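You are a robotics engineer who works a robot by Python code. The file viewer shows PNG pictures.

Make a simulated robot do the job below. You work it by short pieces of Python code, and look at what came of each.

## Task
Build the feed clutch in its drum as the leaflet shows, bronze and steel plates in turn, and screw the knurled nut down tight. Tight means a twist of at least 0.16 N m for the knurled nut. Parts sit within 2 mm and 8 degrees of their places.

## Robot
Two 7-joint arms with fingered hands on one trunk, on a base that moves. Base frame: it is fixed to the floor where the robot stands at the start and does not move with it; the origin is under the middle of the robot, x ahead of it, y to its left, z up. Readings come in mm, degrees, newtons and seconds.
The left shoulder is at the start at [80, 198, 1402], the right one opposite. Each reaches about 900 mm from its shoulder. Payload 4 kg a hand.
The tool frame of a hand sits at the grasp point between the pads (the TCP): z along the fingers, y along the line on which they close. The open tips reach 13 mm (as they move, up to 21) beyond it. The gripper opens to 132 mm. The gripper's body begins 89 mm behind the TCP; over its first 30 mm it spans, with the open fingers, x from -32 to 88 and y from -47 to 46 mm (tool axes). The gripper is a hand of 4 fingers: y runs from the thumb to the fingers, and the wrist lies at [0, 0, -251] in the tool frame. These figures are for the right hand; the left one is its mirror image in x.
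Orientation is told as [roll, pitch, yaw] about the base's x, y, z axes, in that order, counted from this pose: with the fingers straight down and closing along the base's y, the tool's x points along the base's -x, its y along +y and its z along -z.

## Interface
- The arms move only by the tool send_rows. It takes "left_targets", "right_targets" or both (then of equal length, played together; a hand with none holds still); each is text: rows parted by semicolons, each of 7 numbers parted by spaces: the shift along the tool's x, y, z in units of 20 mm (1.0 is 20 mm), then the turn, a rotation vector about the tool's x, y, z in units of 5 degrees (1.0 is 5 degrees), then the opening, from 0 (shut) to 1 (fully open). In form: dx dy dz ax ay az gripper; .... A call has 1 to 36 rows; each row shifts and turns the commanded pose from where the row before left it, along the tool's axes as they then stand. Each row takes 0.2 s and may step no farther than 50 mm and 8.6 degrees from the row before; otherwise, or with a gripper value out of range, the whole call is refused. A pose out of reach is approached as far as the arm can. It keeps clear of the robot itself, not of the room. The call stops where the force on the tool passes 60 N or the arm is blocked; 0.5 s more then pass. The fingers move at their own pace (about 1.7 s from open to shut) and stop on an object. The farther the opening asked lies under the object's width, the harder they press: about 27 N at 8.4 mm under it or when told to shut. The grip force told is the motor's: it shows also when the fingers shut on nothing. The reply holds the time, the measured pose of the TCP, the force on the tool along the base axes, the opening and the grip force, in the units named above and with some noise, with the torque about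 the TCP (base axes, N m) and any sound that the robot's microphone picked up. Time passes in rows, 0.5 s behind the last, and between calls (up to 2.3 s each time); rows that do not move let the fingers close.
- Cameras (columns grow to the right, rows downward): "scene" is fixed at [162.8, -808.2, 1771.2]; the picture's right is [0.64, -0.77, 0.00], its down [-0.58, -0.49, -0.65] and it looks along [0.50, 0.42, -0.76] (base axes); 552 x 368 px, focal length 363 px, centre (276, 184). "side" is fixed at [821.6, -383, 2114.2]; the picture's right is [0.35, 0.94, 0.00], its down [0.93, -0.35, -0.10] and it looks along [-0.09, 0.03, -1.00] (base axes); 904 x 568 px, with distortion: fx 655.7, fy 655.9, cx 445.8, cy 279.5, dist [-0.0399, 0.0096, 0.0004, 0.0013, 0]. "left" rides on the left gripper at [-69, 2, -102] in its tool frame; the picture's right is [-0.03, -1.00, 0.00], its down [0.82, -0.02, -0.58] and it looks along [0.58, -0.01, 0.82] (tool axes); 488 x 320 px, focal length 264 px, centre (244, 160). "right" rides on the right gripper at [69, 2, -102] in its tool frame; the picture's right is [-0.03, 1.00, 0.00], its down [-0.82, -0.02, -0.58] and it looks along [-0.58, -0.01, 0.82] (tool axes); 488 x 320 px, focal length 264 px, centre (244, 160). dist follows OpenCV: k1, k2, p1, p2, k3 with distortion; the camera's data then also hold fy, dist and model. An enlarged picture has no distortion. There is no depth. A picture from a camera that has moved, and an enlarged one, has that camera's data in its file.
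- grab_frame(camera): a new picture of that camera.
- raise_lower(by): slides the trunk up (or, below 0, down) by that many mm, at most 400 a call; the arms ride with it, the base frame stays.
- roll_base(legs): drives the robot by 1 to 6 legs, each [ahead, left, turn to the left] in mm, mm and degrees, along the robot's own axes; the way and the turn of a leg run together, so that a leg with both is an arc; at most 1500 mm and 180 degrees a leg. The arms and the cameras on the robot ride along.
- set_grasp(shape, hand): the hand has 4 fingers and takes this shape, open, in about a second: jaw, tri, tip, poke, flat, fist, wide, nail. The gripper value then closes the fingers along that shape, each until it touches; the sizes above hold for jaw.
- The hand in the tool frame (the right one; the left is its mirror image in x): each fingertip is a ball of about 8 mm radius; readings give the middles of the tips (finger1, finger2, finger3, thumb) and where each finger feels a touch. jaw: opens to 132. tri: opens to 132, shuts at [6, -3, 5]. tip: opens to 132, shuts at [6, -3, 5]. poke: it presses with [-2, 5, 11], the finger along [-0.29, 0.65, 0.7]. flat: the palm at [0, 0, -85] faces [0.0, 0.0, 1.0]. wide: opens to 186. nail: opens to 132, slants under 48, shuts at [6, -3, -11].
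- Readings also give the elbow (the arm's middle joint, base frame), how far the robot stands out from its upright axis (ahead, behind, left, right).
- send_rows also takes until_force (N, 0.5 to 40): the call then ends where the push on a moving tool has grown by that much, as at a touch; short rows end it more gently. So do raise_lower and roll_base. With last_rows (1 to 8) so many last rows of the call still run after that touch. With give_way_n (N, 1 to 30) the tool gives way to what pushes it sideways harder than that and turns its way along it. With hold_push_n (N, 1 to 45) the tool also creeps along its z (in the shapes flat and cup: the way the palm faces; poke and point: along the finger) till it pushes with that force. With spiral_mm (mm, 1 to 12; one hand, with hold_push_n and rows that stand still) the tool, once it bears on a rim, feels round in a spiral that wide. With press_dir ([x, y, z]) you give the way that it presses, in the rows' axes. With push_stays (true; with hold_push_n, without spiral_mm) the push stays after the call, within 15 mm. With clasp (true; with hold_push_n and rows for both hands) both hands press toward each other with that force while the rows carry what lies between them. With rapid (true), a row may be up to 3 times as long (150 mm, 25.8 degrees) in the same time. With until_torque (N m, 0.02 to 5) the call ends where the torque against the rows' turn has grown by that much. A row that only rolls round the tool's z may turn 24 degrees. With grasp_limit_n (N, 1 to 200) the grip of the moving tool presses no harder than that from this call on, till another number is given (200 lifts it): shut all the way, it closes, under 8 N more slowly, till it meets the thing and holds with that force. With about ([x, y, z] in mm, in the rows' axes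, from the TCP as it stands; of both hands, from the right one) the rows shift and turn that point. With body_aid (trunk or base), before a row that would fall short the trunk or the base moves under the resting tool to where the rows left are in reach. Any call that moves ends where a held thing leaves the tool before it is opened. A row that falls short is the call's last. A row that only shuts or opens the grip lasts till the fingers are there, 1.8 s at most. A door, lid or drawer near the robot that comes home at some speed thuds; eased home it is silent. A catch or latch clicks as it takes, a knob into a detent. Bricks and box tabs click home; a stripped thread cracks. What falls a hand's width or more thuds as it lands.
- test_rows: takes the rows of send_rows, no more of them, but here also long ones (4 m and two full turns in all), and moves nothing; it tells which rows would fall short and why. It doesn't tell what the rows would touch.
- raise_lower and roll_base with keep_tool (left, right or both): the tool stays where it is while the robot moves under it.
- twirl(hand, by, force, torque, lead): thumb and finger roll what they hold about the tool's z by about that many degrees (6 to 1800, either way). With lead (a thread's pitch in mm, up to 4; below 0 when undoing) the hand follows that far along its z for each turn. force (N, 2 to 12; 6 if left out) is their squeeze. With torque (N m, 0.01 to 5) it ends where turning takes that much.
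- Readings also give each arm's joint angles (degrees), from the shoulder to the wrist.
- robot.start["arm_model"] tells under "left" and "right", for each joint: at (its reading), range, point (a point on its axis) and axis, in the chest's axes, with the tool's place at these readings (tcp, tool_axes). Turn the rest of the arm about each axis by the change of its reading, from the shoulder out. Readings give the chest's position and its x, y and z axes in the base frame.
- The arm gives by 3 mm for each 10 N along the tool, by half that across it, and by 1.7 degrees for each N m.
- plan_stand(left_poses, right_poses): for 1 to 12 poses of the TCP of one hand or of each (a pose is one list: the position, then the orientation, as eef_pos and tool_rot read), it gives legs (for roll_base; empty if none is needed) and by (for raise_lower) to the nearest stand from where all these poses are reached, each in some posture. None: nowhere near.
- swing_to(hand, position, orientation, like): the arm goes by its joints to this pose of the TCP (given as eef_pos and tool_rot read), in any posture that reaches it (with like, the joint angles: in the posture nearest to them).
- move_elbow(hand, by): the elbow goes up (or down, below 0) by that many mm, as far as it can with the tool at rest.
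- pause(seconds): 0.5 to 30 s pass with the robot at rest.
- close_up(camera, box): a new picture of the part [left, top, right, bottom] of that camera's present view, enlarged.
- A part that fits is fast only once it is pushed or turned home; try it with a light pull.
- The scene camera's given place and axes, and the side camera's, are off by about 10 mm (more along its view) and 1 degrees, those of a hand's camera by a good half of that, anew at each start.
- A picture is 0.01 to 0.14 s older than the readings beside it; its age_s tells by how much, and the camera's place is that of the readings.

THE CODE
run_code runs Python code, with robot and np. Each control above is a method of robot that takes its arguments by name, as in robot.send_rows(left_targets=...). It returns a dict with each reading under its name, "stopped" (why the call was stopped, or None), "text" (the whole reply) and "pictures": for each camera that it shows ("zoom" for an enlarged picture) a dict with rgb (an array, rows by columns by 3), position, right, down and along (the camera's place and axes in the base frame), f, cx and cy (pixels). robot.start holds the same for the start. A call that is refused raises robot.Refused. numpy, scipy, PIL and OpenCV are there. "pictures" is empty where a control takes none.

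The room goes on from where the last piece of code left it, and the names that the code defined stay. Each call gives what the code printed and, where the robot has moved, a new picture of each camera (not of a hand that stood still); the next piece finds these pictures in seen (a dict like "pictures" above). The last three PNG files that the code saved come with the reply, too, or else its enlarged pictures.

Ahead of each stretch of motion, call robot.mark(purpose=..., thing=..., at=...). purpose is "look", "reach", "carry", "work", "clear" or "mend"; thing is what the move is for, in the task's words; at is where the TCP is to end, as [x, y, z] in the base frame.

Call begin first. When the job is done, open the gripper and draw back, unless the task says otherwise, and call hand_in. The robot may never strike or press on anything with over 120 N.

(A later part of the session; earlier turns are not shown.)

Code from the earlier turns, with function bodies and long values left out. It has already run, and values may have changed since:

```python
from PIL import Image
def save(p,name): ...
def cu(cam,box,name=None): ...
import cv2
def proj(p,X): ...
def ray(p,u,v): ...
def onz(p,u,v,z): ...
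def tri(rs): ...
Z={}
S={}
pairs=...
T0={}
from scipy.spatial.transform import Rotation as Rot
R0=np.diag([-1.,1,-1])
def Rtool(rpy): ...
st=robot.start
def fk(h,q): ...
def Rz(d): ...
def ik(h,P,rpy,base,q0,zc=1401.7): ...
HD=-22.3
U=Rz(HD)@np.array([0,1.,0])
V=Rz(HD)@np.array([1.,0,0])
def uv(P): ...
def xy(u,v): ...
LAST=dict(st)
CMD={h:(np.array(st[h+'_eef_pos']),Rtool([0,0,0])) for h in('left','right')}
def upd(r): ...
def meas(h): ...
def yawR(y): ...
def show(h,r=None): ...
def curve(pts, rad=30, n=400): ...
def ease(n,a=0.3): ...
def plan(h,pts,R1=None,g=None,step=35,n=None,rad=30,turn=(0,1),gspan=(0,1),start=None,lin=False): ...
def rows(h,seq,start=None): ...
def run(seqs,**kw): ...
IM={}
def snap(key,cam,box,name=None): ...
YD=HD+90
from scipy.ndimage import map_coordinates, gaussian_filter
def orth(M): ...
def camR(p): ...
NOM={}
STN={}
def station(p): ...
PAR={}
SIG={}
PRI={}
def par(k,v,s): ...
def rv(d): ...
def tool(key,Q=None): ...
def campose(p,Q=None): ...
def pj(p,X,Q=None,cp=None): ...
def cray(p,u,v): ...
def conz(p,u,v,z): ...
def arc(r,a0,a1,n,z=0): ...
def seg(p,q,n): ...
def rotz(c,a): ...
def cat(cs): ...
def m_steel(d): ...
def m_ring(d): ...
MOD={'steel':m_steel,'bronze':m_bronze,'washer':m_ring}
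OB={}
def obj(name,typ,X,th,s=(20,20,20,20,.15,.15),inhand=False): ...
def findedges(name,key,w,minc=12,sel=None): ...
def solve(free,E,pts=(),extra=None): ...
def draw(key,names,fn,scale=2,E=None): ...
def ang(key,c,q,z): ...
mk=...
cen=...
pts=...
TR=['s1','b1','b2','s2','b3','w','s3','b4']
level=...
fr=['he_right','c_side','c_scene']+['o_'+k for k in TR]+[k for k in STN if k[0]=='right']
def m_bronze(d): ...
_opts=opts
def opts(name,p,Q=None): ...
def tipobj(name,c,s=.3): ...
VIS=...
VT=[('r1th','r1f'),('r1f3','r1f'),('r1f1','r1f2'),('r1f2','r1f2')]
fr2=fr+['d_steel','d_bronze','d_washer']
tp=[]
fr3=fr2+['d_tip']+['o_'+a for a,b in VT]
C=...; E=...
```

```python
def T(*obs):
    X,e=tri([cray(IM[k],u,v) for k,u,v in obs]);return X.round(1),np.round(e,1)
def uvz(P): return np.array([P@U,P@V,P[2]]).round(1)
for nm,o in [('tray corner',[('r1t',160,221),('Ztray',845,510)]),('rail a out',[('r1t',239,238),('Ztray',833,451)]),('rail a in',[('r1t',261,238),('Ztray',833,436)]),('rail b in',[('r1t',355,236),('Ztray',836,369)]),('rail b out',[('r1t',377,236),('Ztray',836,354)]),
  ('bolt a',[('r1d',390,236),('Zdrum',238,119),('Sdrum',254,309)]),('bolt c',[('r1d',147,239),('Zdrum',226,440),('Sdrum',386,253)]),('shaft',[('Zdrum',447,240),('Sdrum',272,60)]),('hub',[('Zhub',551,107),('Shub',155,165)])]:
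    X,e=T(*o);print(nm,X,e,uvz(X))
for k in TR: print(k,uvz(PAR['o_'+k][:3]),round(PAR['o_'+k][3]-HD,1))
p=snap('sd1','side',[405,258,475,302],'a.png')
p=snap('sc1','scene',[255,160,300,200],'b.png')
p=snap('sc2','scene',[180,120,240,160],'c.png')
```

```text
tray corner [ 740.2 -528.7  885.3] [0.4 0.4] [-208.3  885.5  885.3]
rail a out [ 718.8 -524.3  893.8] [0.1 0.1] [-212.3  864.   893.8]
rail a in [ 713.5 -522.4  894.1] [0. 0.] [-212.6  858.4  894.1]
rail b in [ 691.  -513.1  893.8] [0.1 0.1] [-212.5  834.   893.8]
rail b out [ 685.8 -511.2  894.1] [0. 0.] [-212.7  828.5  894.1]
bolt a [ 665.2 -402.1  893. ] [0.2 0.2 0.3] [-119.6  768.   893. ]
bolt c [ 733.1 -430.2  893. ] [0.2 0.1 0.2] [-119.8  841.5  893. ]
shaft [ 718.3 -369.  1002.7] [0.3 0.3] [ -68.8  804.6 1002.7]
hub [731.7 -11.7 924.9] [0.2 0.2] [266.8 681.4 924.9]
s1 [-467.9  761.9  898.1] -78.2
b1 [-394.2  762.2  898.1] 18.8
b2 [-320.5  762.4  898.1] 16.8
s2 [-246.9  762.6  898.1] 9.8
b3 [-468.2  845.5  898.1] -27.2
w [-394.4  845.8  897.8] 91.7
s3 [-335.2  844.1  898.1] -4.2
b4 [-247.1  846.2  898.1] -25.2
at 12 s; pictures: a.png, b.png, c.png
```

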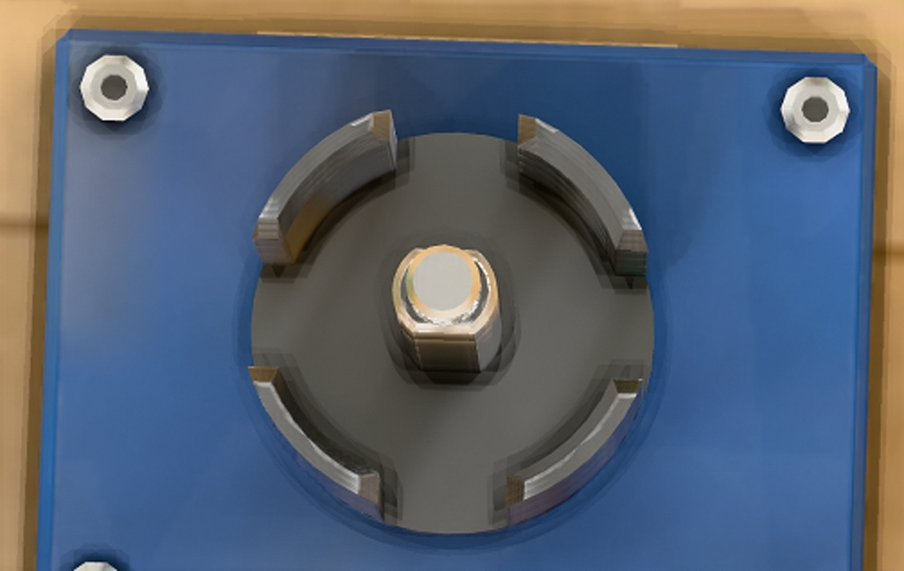

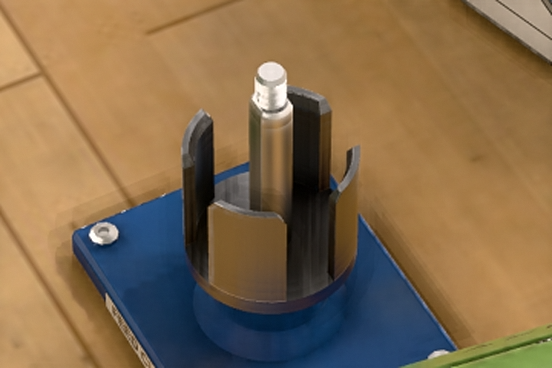

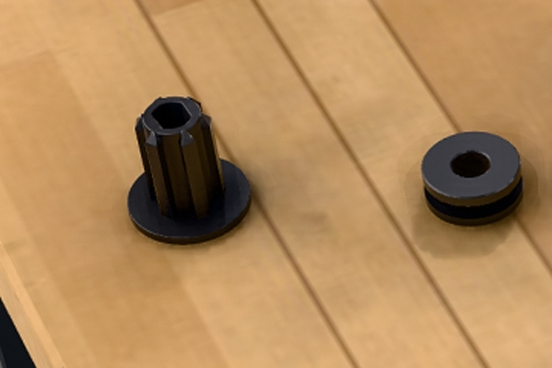

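```python
def sync(h,key=None):
    if key is None:
        p=dict(robot.grab_frame(camera=h)['pictures'][h]);p['cam']=h;p['P'],p['R']=meas(h)
    else: p=IM[key]
    CMD[h]=tool(station(p));return CMD[h]
PIN={'right':np.array([18.,0,5]),'left':np.array([-18.,0,5])}
def tcp_for(X,yaw,off): return np.array(X,float)-yawR(yaw)@off
sync('right','r1w')
X=PAR['o_w'][:3].copy();X[2]=896.2
P=tcp_for(X,YD,PIN['right'])
robot.mark(purpose='reach',thing='thrust washer',at=P.round(1).tolist())
r=run({'right':plan('right',[P+[0,0,25],P],yawR(YD),g=0.37,n=7,rad=20)})
p=snap('r2w','right',[175,65,335,185],'a.png')
```

```text
right t 14.0 stop None pos [639.4, -669.7, 901.2] rot [-0.1, 0.0, 67.7] F [0.3, 0.3, 2.7] M [0.04, 0.06, -0.03] w 48.3 g 0.0
   tips [[17.3, 32.2, 5.4], [-18.4, 31.6, 5.3], [-18.0, -31.4, 5.3], [18.1, -32.3, 5.7]] q [19.1, 3.0, 41.7, 53.6, 138.3, 121.5, -61.1] {'right_touch': [[17.4, 32.6, 14.3], [-18.9, 32.0, 13.6], [-19.2, -31.8, 13.8], None]}
   err [-0.3 -0.5  0. ]
at 14 s; pictures: scene, right, side, a.png
```

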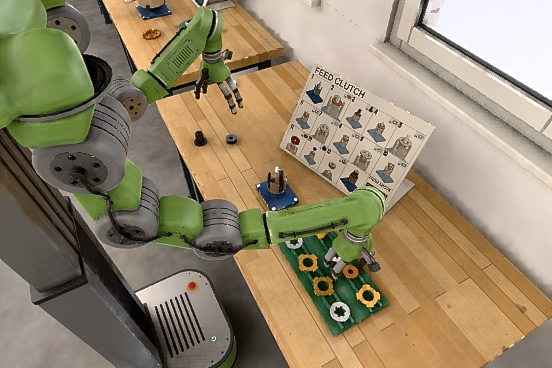

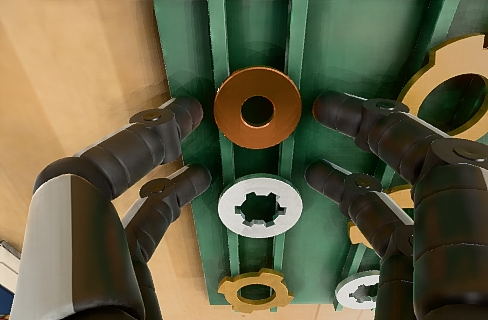

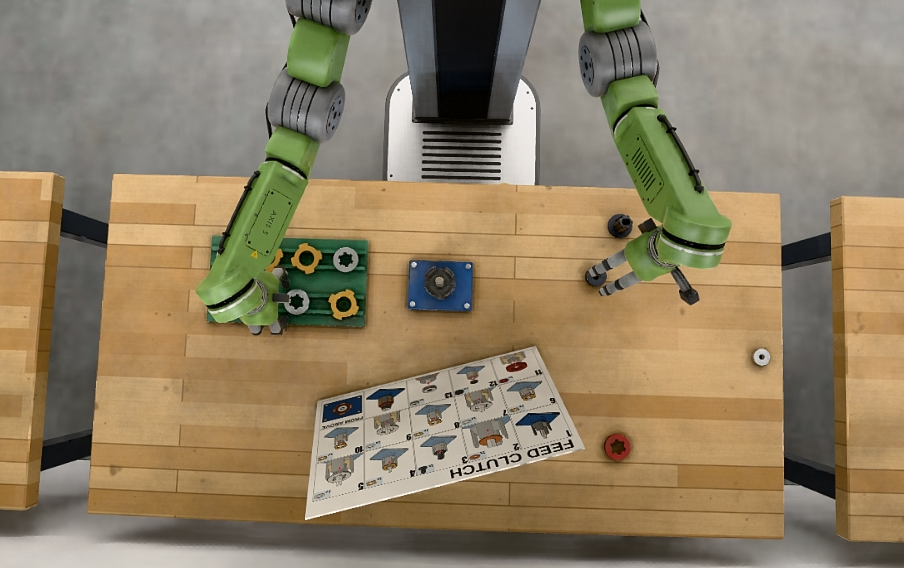

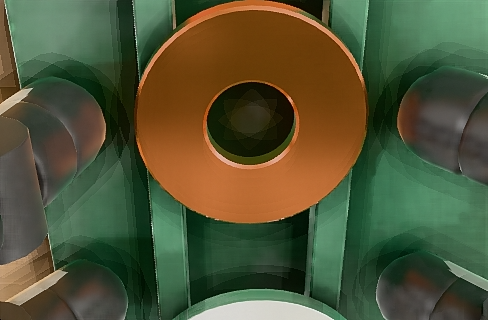

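```python
snap('r2w','right',[185,58,330,158]);snap('r2s','right',[205,165,315,245]);snap('r2b4','right',[205,258,305,320]);snap('r2b1','right',[380,25,488,145])
snap('r2f','right',[130,85,240,205]);snap('r2f2','right',[285,80,395,205])
for nm,c in zip(['f1','f2','f3','th'],[[18,31.8,5.2],[-18,31.8,5.2],[-18,-31.8,5.2],[18,-31.8,5.2]]): tipobj('r2'+nm,c)
VIS+=[('w','r2w'),('s3','r2s'),('b4','r2b4'),('b1','r2b1')]
VT+=[('r2th','r2f'),('r2f3','r2f'),('r2f1','r2f2'),('r2f2','r2f2')]
campose(IM['r2w'])
def stations(keys): return list({station(IM[k]) for k in keys if IM[k]['cam'] in NOM})
fr3=['he_right','c_side','c_scene','d_steel','d_bronze','d_washer','d_tip']+['o_'+k for k in TR]+['o_'+a for a,b in VT]+stations([b for a,b in VIS])
for w in(1.5,.7):
    E=[findedges(a,b,w) for a,b in VIS+VT]
    C=solve(fr3,E,[],level)
for k in fr3: print(k,PAR[k],C[k])
Image.fromarray(np.hstack([draw('r2f',['r2th','r2f3','s3','w'],None),draw('r2f2',['r2f1','r2f2','w'],None)])).save('a.png')
P,R=tool(station(IM['r2w']));print(R.T@(PAR['o_w'][:3]-P))
print(T(('r1t',160,221),('Ztray',845,510)))
```

```text
he_right [-3.2  -6.93  1.22  0.72  0.11  0.07] [0.29 0.23 0.5  0.06 0.08 0.1 ]
c_side [ 0.57 -0.25 -3.26 -0.26 -0.57  0.08] [4.01 3.83 2.96 0.19 0.17 0.12]
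c_scene [ 12.75  -7.74 -12.41  -0.13   0.07   0.24] [2.6  2.75 2.69 0.16 0.17 0.13]
d_steel [23.46 11.38 14.32  3.1 ] [0.05 0.05 0.05 0.03]
d_bronze [23.66 14.69 28.83  8.42] [0.06 0.04 0.07 0.04]
d_washer [18.96  7.23] [0.37 0.15]
d_tip [7.8] [0.09]
o_s1 [ 527.58 -722.21  897.42 -100.47    0.01   -0.01] [0.37 0.35 0.53 0.34 0.14 0.14]
o_b1 [ 555.85 -653.95  897.44   -3.48    0.     -0.03] [0.29 0.28 0.52 0.18 0.12 0.12]
o_b2 [ 584.08 -585.72  897.46   -5.54    0.02   -0.01] [0.29 0.3  0.53 0.21 0.14 0.13]
o_s2 [ 612.33 -517.5   897.43  -12.45   -0.      0.01] [0.36 0.39 0.53 0.29 0.12 0.12]
o_b3 [ 605.03 -754.31  897.38  -49.52    0.01    0.02] [0.41 0.39 0.55 0.22 0.13 0.13]
o_w [ 633.37 -686.02  897.16   69.18   -0.     -0.01] [ 0.33  0.33  0.54 18.4   0.14  0.14]
o_s3 [ 654.34 -630.43  897.4   -26.49   -0.03    0.01] [0.32 0.34 0.53 0.25 0.12 0.12]
o_b4 [ 689.76 -549.55  897.39  -47.51    0.01    0.01] [0.39 0.43 0.54 0.18 0.09 0.1 ]
o_r1th [ 17.91 -35.01   4.91] [0.21 0.19 0.28]
o_r1f3 [-18.02 -34.86   4.95] [0.23 0.19 0.26]
o_r1f1 [18.17 34.72  5.06] [0.2  0.2  0.28]
o_r1f2 [-17.97  35.02   4.92] [0.24 0.19 0.26]
o_r2th [ 18.08 -31.71   5.24] [0.21 0.19 0.28]
o_r2f3 [-18.09 -31.52   5.17] [0.25 0.19 0.27]
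o_r2f1 [18.14 31.66  5.3 ] [0.2  0.19 0.28]
o_r2f2 [-17.92  31.84   5.24] [0.23 0.18 0.26]
('right', np.float64(386.1), np.float64(-555.8), np.float64(1088.1)) [-0.04  0.39 -0.85  0.    0.03  0.01] [0.37 0.37 0.27 0.05 0.05 0.04]
('right', np.float64(613.4), np.float64(-732.0), np.float64(1003.6)) [-0.34 -0.    0.5   0.01  0.01  0.01] [0.28 0.28 0.26 0.05 0.05 0.04]
('right', np.float64(602.6), np.float64(-734.2), np.float64(1063.4)) [ 0.36 -0.34  0.35  0.01 -0.01  0.  ] [0.28 0.27 0.25 0.05 0.05 0.04]
[17.96 -0.13  4.72]
(array([ 741. , -528.5,  884.6]), array([0.4, 0.4]))
at 14 s; pictures: a.png
```

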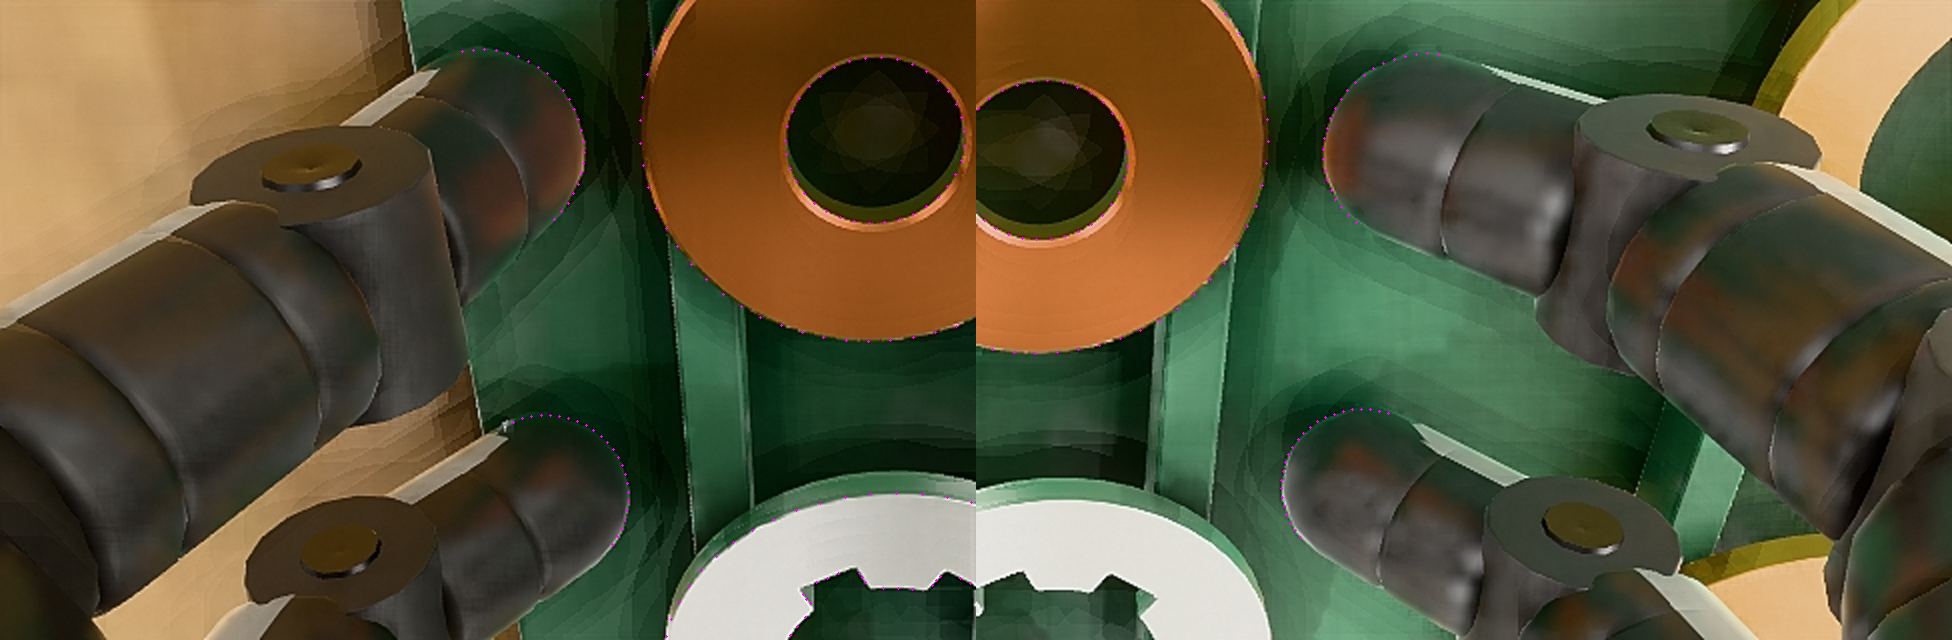

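```python
snap('r2c','right',[195,265,295,320],'a.png');snap('r2r','right',[385,0,488,70],'b.png')
print(T(('r0a',95,287),('Ztray',35,486),('Stray',438,266)))
print(T(('r1t',160,221),('Ztray',845,510),('Stray',251,18)))
print(T(('Ztray',864,72),('Stray',112,80)),T(('Ztray',64,47),('Stray',281,357)))
print(T(('Sdrum',247,343),('Zdrum',207,83)))
```

```text
(array([ 626.8, -805.2,  885. ]), array([0.3, 0.3, 0.3]))
(array([ 740.9, -528.6,  884.5]), array([0.4, 0.5, 0.2]))
(array([ 590.6, -466.1,  886.4]), array([0., 0.])) (array([ 475.7, -742.4,  884.5]), array([0.2, 0.2]))
(array([ 654.1, -406. ,  881.4]), array([0.5, 0.5]))
at 14 s; pictures: a.png, b.png
```

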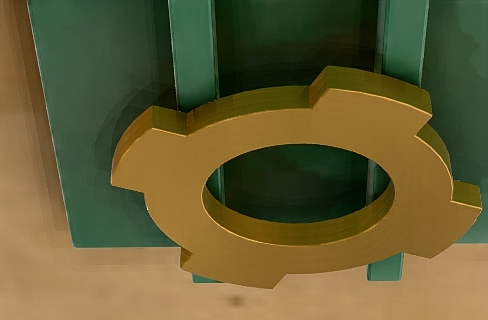

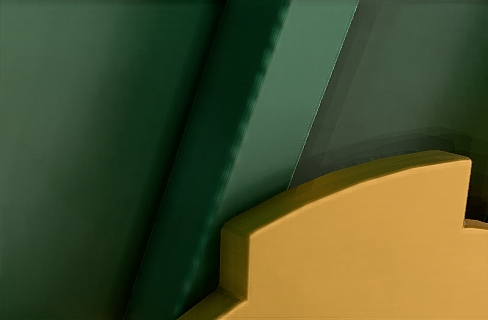

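```python
P=CMD['right'][0]+[0,0,1.7];R=CMD['right'][1]
robot.mark(purpose='reach',thing='thrust washer (close on it)',at=P.round(1).tolist())
r=run({'right':[(P,R,0.35),(P,R,0.31),(P,R,0.275),(P,R,0.25),(P,R,0.25)]})
snap('r3w','right',[185,58,330,158],'a.png');
```

```text
right t 15.7 stop None pos [641.0, -667.6, 904.3] rot [-0.1, 0.0, 67.7] F [0.7, 1.1, 1.2] M [0.04, -0.02, -0.01] w 34.7 g 0.0
   tips [[17.4, 26.0, 5.2], [-17.3, 26.3, 6.1], [-18.2, -26.1, 6.1], [18.5, -26.5, 4.8]] q [19.1, 2.9, 41.8, 53.7, 138.2, 121.7, -61.1] {'right_touch': [None, [-17.8, 24.9, 15.6], [-17.1, -24.1, 13.2], None]}
   err [1.3 1.6 1.4]
at 16 s; pictures: scene, right, side, a.png
```

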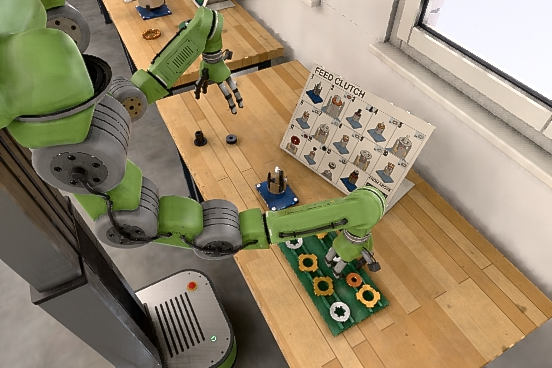

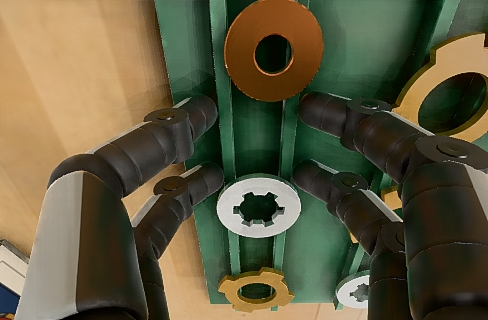

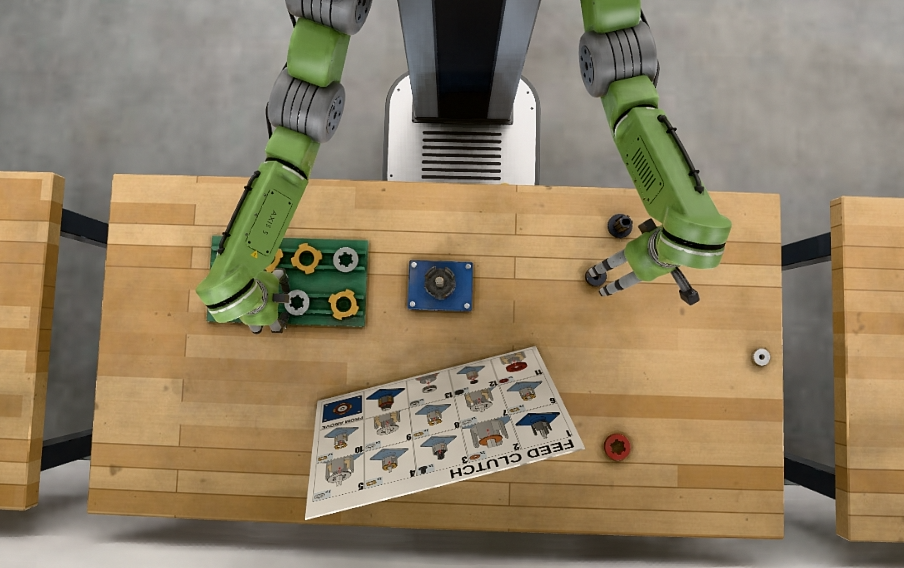

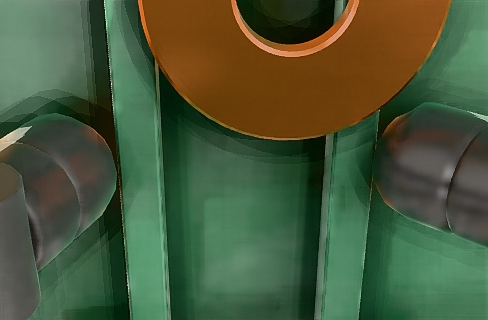

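```python
print(r['text'])
snap('r3w','right',[200,0,345,110],'a.png');snap('r3s','right',[205,165,315,245]);snap('r3b4','right',[205,258,305,320]);snap('r3b1','right',[380,25,488,145])
snap('r3f','right',[130,85,240,205]);snap('r3f2','right',[280,80,390,205])
for nm,c in zip(['f1','f2','f3','th'],LAST['right_fingertips']): tipobj('r3'+nm,c,1.)
campose(IM['r3w'])
obj('w2','washer',conz(IM['r3w'],*(np.array([274,54])-[244,160])/264*IM['r3w']['f']+[IM['r3w']['cx'],IM['r3w']['cy']],897.2),0,(20,20,2,1,3,3))
V3=[('s3','r3s'),('b4','r3b4'),('b1','r3b1'),('w2','r3w'),('r3th','r3f'),('r3f3','r3f'),('r3f1','r3f2'),('r3f2','r3f2')]
f3=[station(IM['r3w']),'o_w2']+['o_r3'+k for k in['f1','f2','f3','th']]
SIG[f3[0]]=np.array([2,2,2,.1,.1,.1])
for w in(2.5,1.5,.7):
    E=[findedges(a,b,w) for a,b in V3];C=solve(f3,E)
for k in f3: print(k,PAR[k],C[k])
print(tool(f3[0])[0],tool(station(IM['r2w']))[0],uvz(PAR['o_w2'][:3]))
Image.fromarray(np.hstack([draw('r3f',['r3th','r3f3','s3','w2'],None),draw('r3f2',['r3f1','r3f2','w2'],None)])).save('b.png')
draw('r3w',['w2'],'a.png');
snap('t','scene',[310,235,380,300],'c.png');
```

```text
t: 15.7
left_eef_pos: [810.5, -50.5, 1036.7]
left_tool_rot: [0.1, -0.1, 7.5]
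left_contact_force: [0.8, -0.3, -0.2]
left_mean force: [0.19, -0.09, 0.06]
left_moment: [0.01, 0.0, -0.04]
left_gripper_width: 132.0
left_grasp_force: 0.1
left_shape: jaw
left_fingertips: [[-18.7, 74.3, 4.7], [18.6, 74.1, 4.2], [18.0, -74.0, 4.8], [-18.0, -73.6, 4.0]]
left_joint angles: [14.5, -26.8, 79.3, 64.0, 111.2, 158.0, -143.3]
left_elbow: [524.1, -9.9, 1183.8]
right_eef_pos: [641.0, -667.6, 904.3]
right_tool_rot: [-0.1, 0.0, 67.7]
right_contact_force: [0.7, 1.1, 1.2]
right_mean force: [-0.61, 0.26, 4.6]
right_moment: [0.04, -0.02, -0.01]
right_gripper_width: 34.7
right_grasp_force: 0.0
right_shape: tip
right_fingertips: [[17.4, 26.0, 5.2], [-17.3, 26.3, 6.1], [-18.2, -26.1, 6.1], [18.5, -26.5, 4.8]]
right_touch: [-, [-17.8, 24.9, 15.6], [-17.1, -24.1, 13.2], -]
right_joint angles: [19.1, 2.9, 41.8, 53.7, 138.2, 121.7, -61.1]
right_elbow: [407.4, -462.4, 1142.8]
right joints allow a turn about the tool's z of: [240.0, -120.0]
trunk travel left (down, up): [-817.0, 23.0]
robot x, y, heading: [293.8, -152.2, -22.6]
stands out: [582.0, 275.0, 375.0, 443.0]
chest position: [298.1, -151.0, 1407.3]
chest axes: [[0.9242, -0.382, -0.0021], [0.382, 0.9242, 0.0003], [0.0019, -0.0011, 1.0]]
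('right', np.float64(613.0), np.float64(-732.3), np.float64(1003.7)) [-0.82 -0.74 -0.73  0.1  -0.02 -0.11] [0.11 0.1  0.14 0.06 0.07 0.05]
o_w2 [ 619.17 -704.94  896.77   -0.     -0.01   -0.31] [0.15 0.15 0.43 1.   1.32 1.33]
o_r3f1 [18.02 25.04  5.75] [0.4  0.24 0.9 ]
o_r3f2 [-17.91  25.52   5.75] [0.59 0.22 0.79]
o_r3f3 [-18.4  -24.83   6.01] [0.61 0.19 0.8 ]
o_r3th [ 18.32 -25.26   4.74] [0.39 0.17 0.9 ]
[ 640.26 -669.22  902.24] [ 640.06 -669.35  901.87] [-417.3  840.4  896.8]
at 16 s; pictures: b.png, a.png, c.png
```

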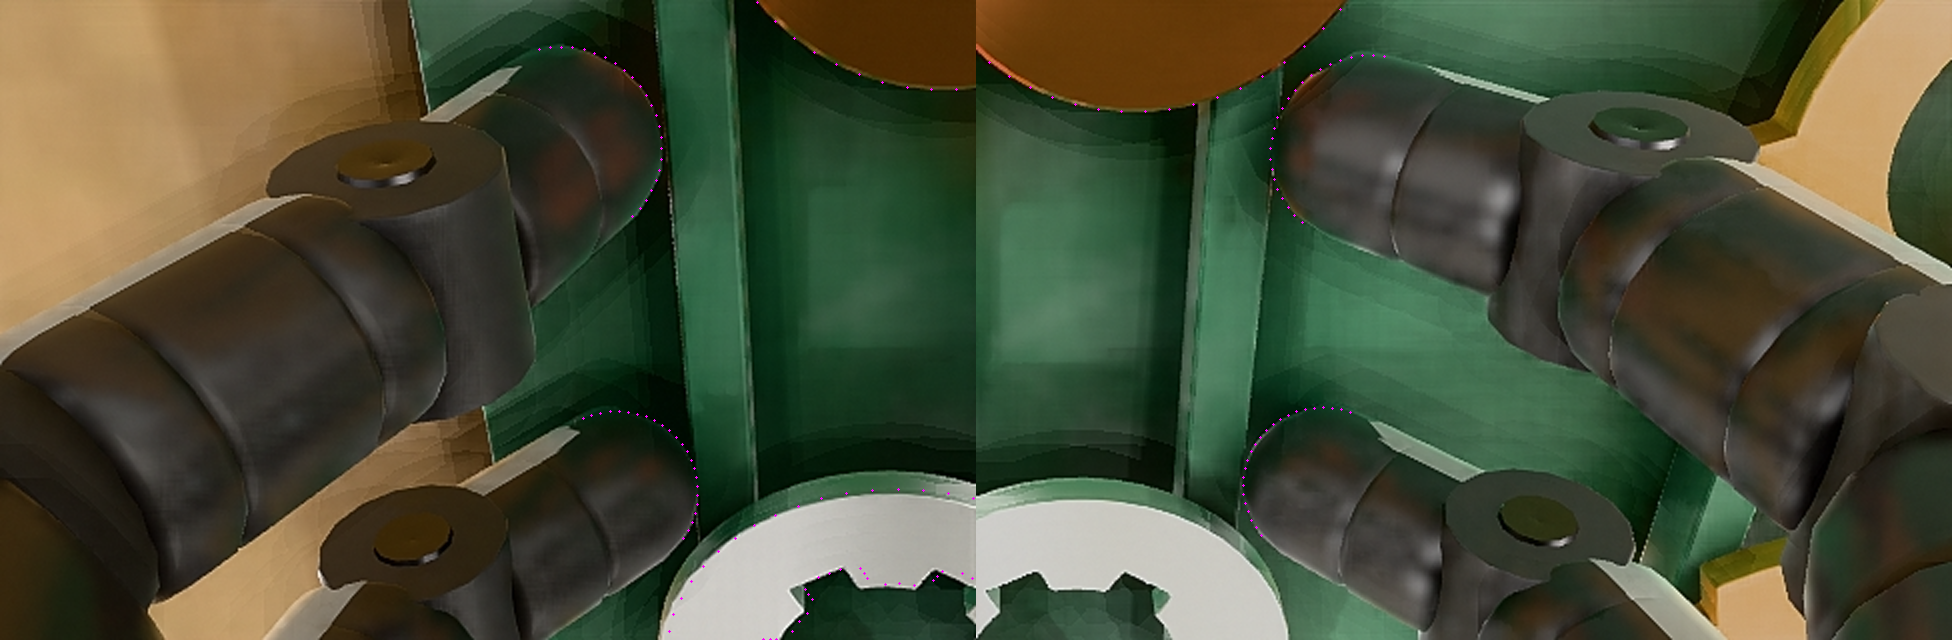

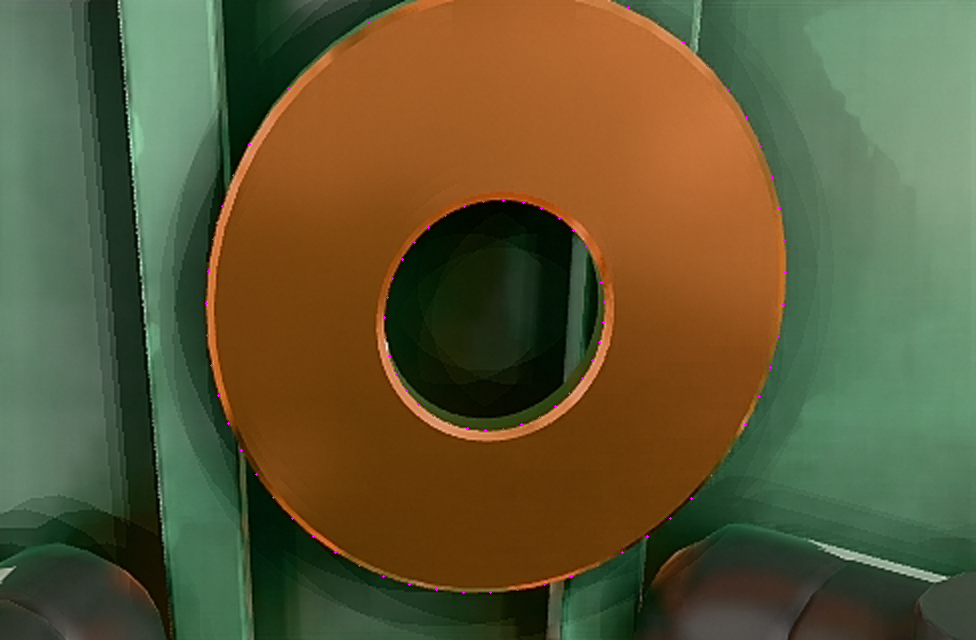

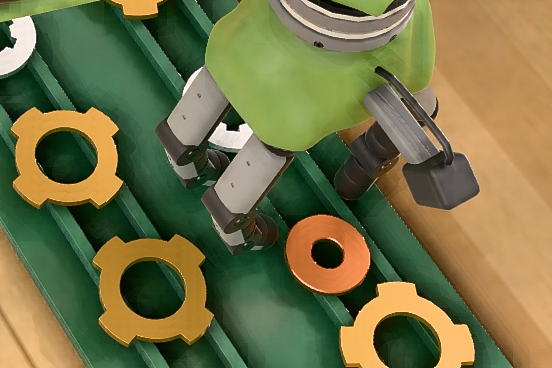

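```python
snap('t','scene',[325,245,370,285]);p=IM['t'];print(p['f'])
P3,R3=tool(station(IM['r3w']))
im=draw('t',['w2','b1'],None,3)
for k in['f1','f2','f3','th']:
    c=P3+R3@PAR['o_r3'+k];u=pj(p,c);rr=8*p['f']/np.linalg.norm(c-campose(p)[0])
    cv2.circle(im,(int(u[0]*3),int(u[1]*3)),int(rr*3),(0,255,255),1)
    c[2]=885.3;u=pj(p,c);cv2.circle(im,(int(u[0]*3),int(u[1]*3)),3,(255,0,0),-1)
Image.fromarray(im).save('a.png')
snap('t2','right',[150,85,232,140],'b.png');snap('t3','right',[290,80,372,135],'c.png');
```

```text
3341.8
at 16 s; pictures: a.png, b.png, c.png
```

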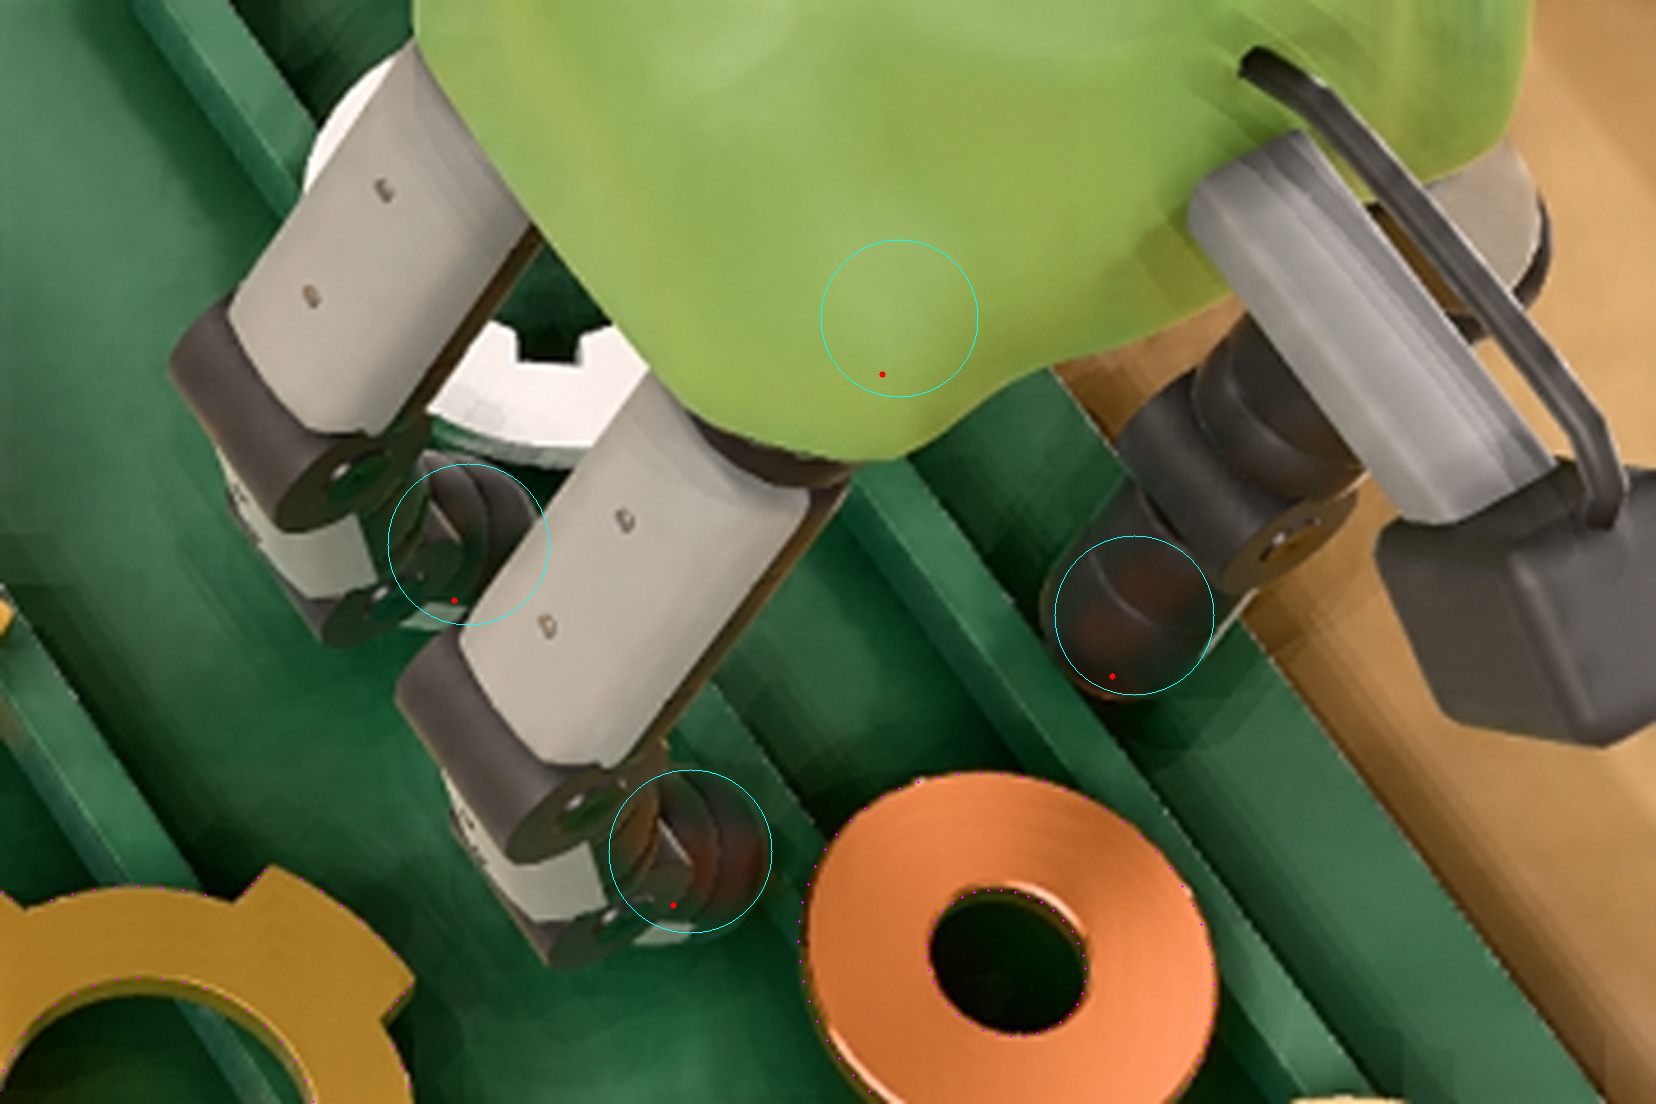

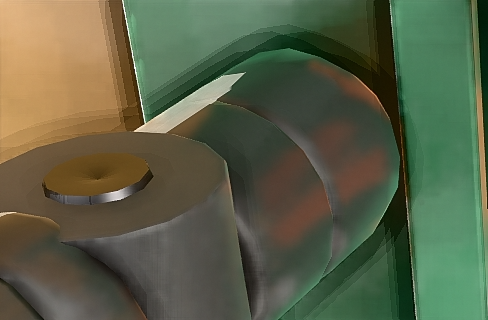

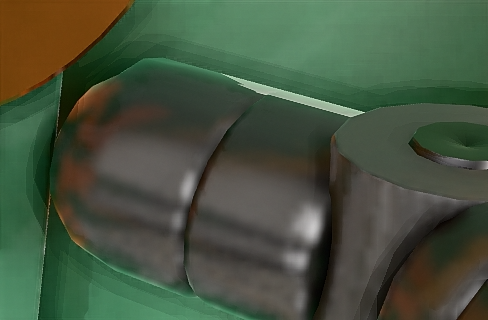

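```python
print('s3 before',PAR['o_s3'])
obj('s3n','steel',PAR['o_s3'][:3],PAR['o_s3'][3],(3,3,.3,5,.2,.2))
snap('Zt2','side',[200,228,376,336],'b.png')
V3=[('s3n','r3s'),('b4','r3b4'),('b1','r3b1'),('w2','r3w'),('b4','Zt2'),('b2','Zt2'),('s2','Zt2')]
f3=[station(IM['r3w']),'o_w2','o_s3n']
for w in(1.5,.7):
    E=[findedges(a,b,w) for a,b in V3];C=solve(f3,E)
for k in f3: print(k,PAR[k],C[k])
print(tool(f3[0])[0],uvz(PAR['o_w2'][:3]),uvz(PAR['o_s3n'][:3]),uvz(PAR['o_s3'][:3]))
draw('r3s',['s3n'],'a.png');draw('Zt2',TR,'b.png',1);
```

```text
s3 before [ 654.34 -630.43  897.4   -26.49   -0.03    0.01]
('right', np.float64(613.0), np.float64(-732.3), np.float64(1003.7)) [-0.52 -0.77 -0.48  0.    0.05 -0.  ] [0.13 0.1  0.16 0.07 0.07 0.06]
o_w2 [ 619.53 -705.01  897.08   -0.      0.17   -0.24] [0.18 0.15 0.44 1.   1.33 1.34]
o_s3n [ 655.75 -630.15  897.36  -25.04   -0.04    0.  ] [0.14 0.23 0.22 0.4  0.17 0.18]
[ 640.56 -669.25  902.49] [-417.2  840.7  897.1] [-334.2  845.8  897.4] [-335.   844.6  897.4]
at 16 s; pictures: a.png, b.png
```

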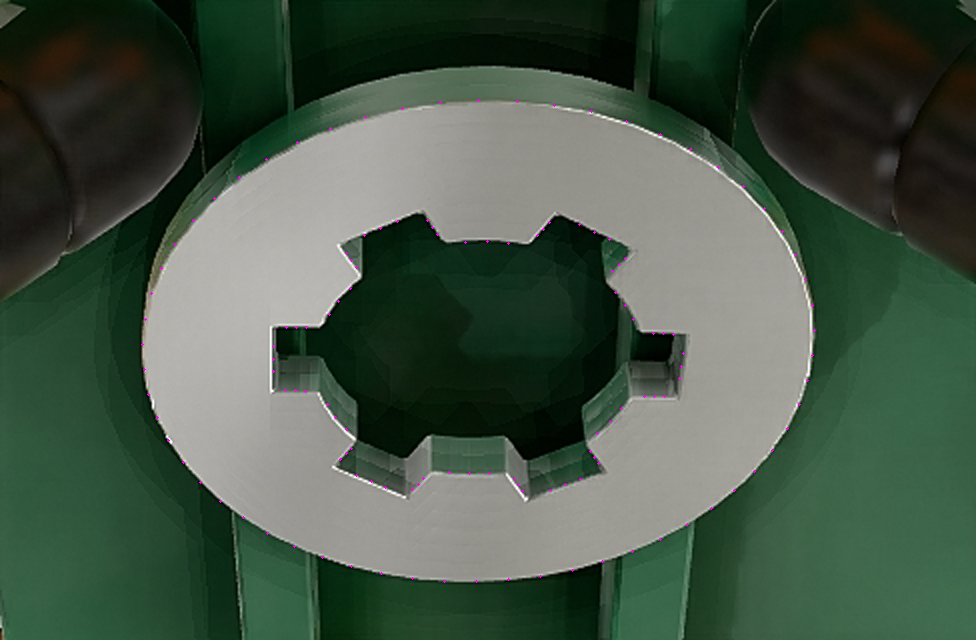

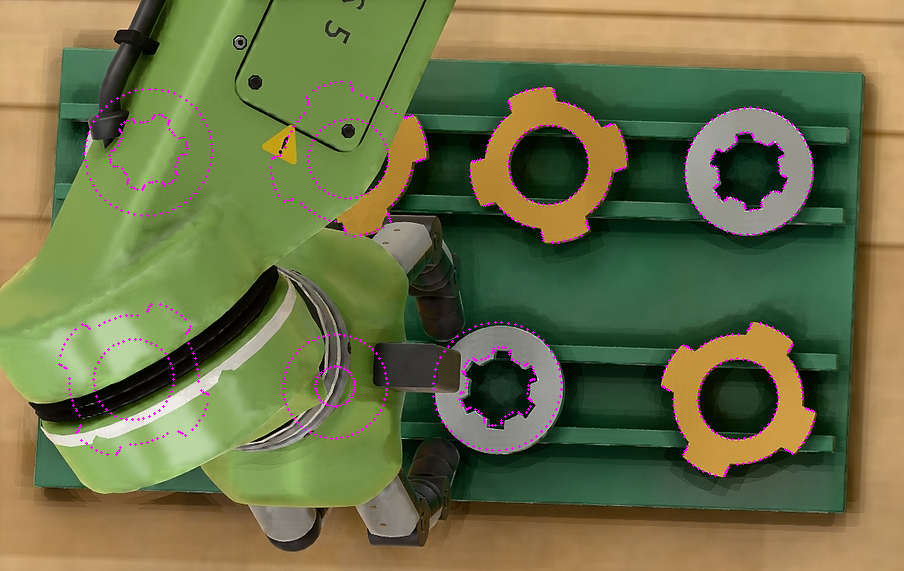

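```python
PAR['o_s3']=PAR['o_s3n'].copy()
P3,R3=tool(station(IM['r3w']))
print('actual',P3,'cmd',CMD['right'][0])
u_w=PAR['o_w2'][:3]@U
X=u_w*U+846.6*V;X[2]=0
tgt=tcp_for(X,YD,PIN['right']);tgt[2]=P3[2]+1.6
d=tgt-P3;d[2]=0.0
P0,R=CMD['right']
P1=P0+[0,0,2.8];P2=P1+d
print(d,P2)
robot.mark(purpose='mend',thing='thrust washer (it slid out of the pinch)',at=tgt.round(1).tolist())
sq=[(P0+[0,0,1.5],R,0.33),(P1,R,0.41),(P1+d*.15,R,0.41),(P1+d*.5,R,0.41),(P1+d*.85,R,0.41),(P2,R,0.41),(P2,R,0.41)]
r=run({'right':sq})
def look_w(key,name='w2',box=(185,58,335,165),fn='a.png',free_obj=True,refs=('b4','s3')):
    snap(key,'right',box);campose(IM[key])
    return key
snap('r4w','right',[195,58,345,165]);snap('r4s','right',[205,190,320,275]);snap('r4b4','right',[205,265,305,320])
campose(IM['r4w']);k4=station(IM['r4w']);SIG[k4]=np.array([1,1,1,.1,.1,.1])
for w in(2,1,.7):
    E=[findedges(a,b,w) for a,b in [('w2','r4w'),('s3','r4s'),('b4','r4b4')]];C=solve([k4],E)
P4,R4=tool(k4);print(P4,PAR[k4],R4.T@(PAR['o_w2'][:3]-P4),uvz(P4))
draw('r4w',['w2'],'a.png');
```

```text
actual [ 640.56 -669.25  902.49] cmd [ 639.72 -669.2   902.9 ]
[ -8.76 -21.34   0.  ] [ 630.97 -690.55  905.7 ]
right t 17.2 stop None pos [630.8, -690.7, 908.3] rot [-0.1, 0.0, 67.7] F [0.2, -0.5, 0.4] M [-0.01, -0.01, 0.01] w 54.0 g 0.0
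   tips [[17.1, 35.5, 5.9], [-18.1, 35.0, 6.5], [-18.1, -35.0, 5.7], [18.6, -34.9, 5.0]] q [21.9, 4.7, 41.4, 52.1, 138.4, 121.4, -63.7] {}
   err [-0.2 -0.2  2.6]
[ 630.61 -691.07  905.33] [ 0.04 -0.35 -1.16 -0.04  0.03  0.01] [17.09  4.97  8.27] [-400.1  845.7  905.3]
at 17 s; pictures: scene, right, side, a.png
```

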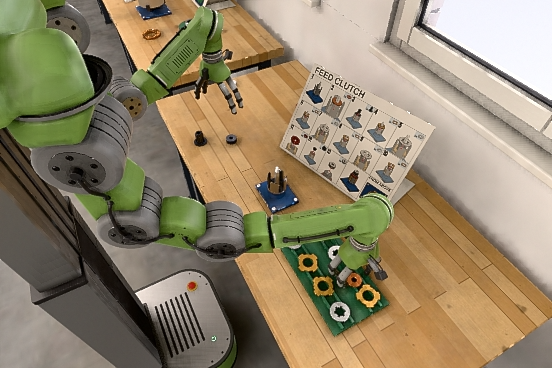

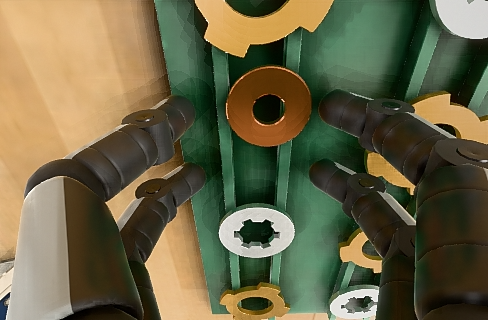

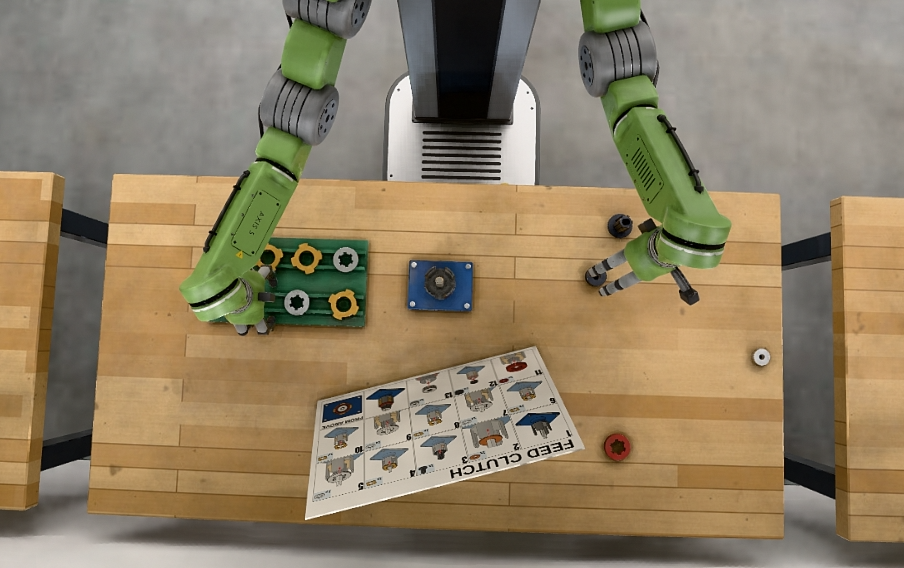

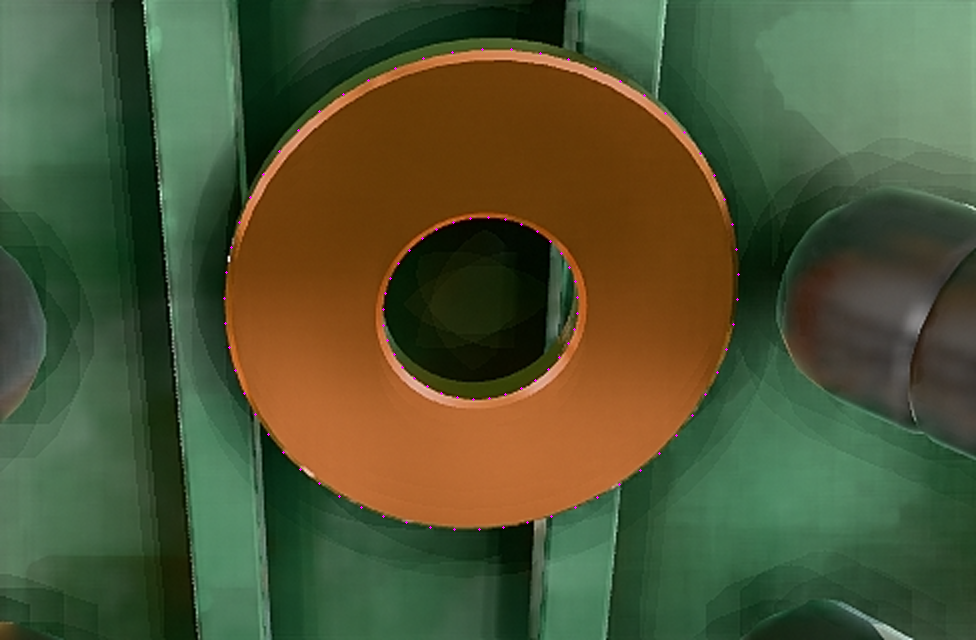

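```python
P0,R=CMD['right']
d=(u_w+18.1)*U+846.6*V-P4;d[2]=903.1-P4[2];print(d)
P1=P0+d
robot.mark(purpose='mend',thing='thrust washer (gentle pinch)',at=(P4+d).round(1).tolist())
sq=[(P0+d*.6,R,0.41),(P1,R,0.41)]+[(P1,R,0.265)]*4
r=run({'right':sq},grasp_limit_n=3)
print(r['text'][r['text'].find('right_eef'):])
snap('r5w','right',[185,58,335,165],'a.png');
```

```text
[ 1.23  0.57 -2.23]
right t 19.6 stop None pos [632.0, -689.0, 903.5] rot [-0.1, 0.0, 67.7] F [0.2, 0.4, 1.0] M [-0.04, -0.02, -0.02] w 34.5 g 0.7
   tips [[17.8, 25.0, 5.3], [-17.3, 24.9, 4.7], [-17.9, -24.1, 5.1], [17.7, -26.3, 5.2]] q [21.7, 5.0, 40.9, 52.0, 138.7, 120.8, -63.2] {'right_touch': [[18.0, 18.0, 4.5], [-17.8, 18.0, 8.3], [-18.3, -18.6, 8.2], [19.3, -18.6, 4.6]]}
   err [-0.2  1.   0. ]
right_eef_pos: [632.0, -689.0, 903.5]
right_tool_rot: [-0.1, 0.0, 67.7]
right_contact_force: [0.2, 0.4, 1.0]
right_mean force: [0.01, 0.05, 0.17]
right_moment: [-0.04, -0.02, -0.02]
right_gripper_width: 34.5
right_grasp_force: 0.7
right_shape: tip
right_fingertips: [[17.8, 25.0, 5.3], [-17.3, 24.9, 4.7], [-17.9, -24.1, 5.1], [17.7, -26.3, 5.2]]
right_touch: [[18.0, 18.0, 4.5], [-17.8, 18.0, 8.3], [-18.3, -18.6, 8.2], [19.3, -18.6, 4.6]]
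right_joint angles: [21.7, 5.0, 40.9, 52.0, 138.7, 120.8, -63.2]
right_elbow: [408.9, -475.5, 1148.3]
right joints allow a turn about the tool's z of: [240.0, -110.0]
trunk travel left (down, up): [-817.0, 23.0]
robot x, y, heading: [293.8, -152.2, -22.6]
stands out: [582.0, 275.0, 375.0, 465.0]
chest position: [297.8, -150.9, 1407.4]
chest axes: [[0.9241, -0.3821, -0.0019], [0.3821, 0.9241, 0.0002], [0.0017, -0.001, 1.0]]
at 20 s; pictures: scene, right, side, a.png
```

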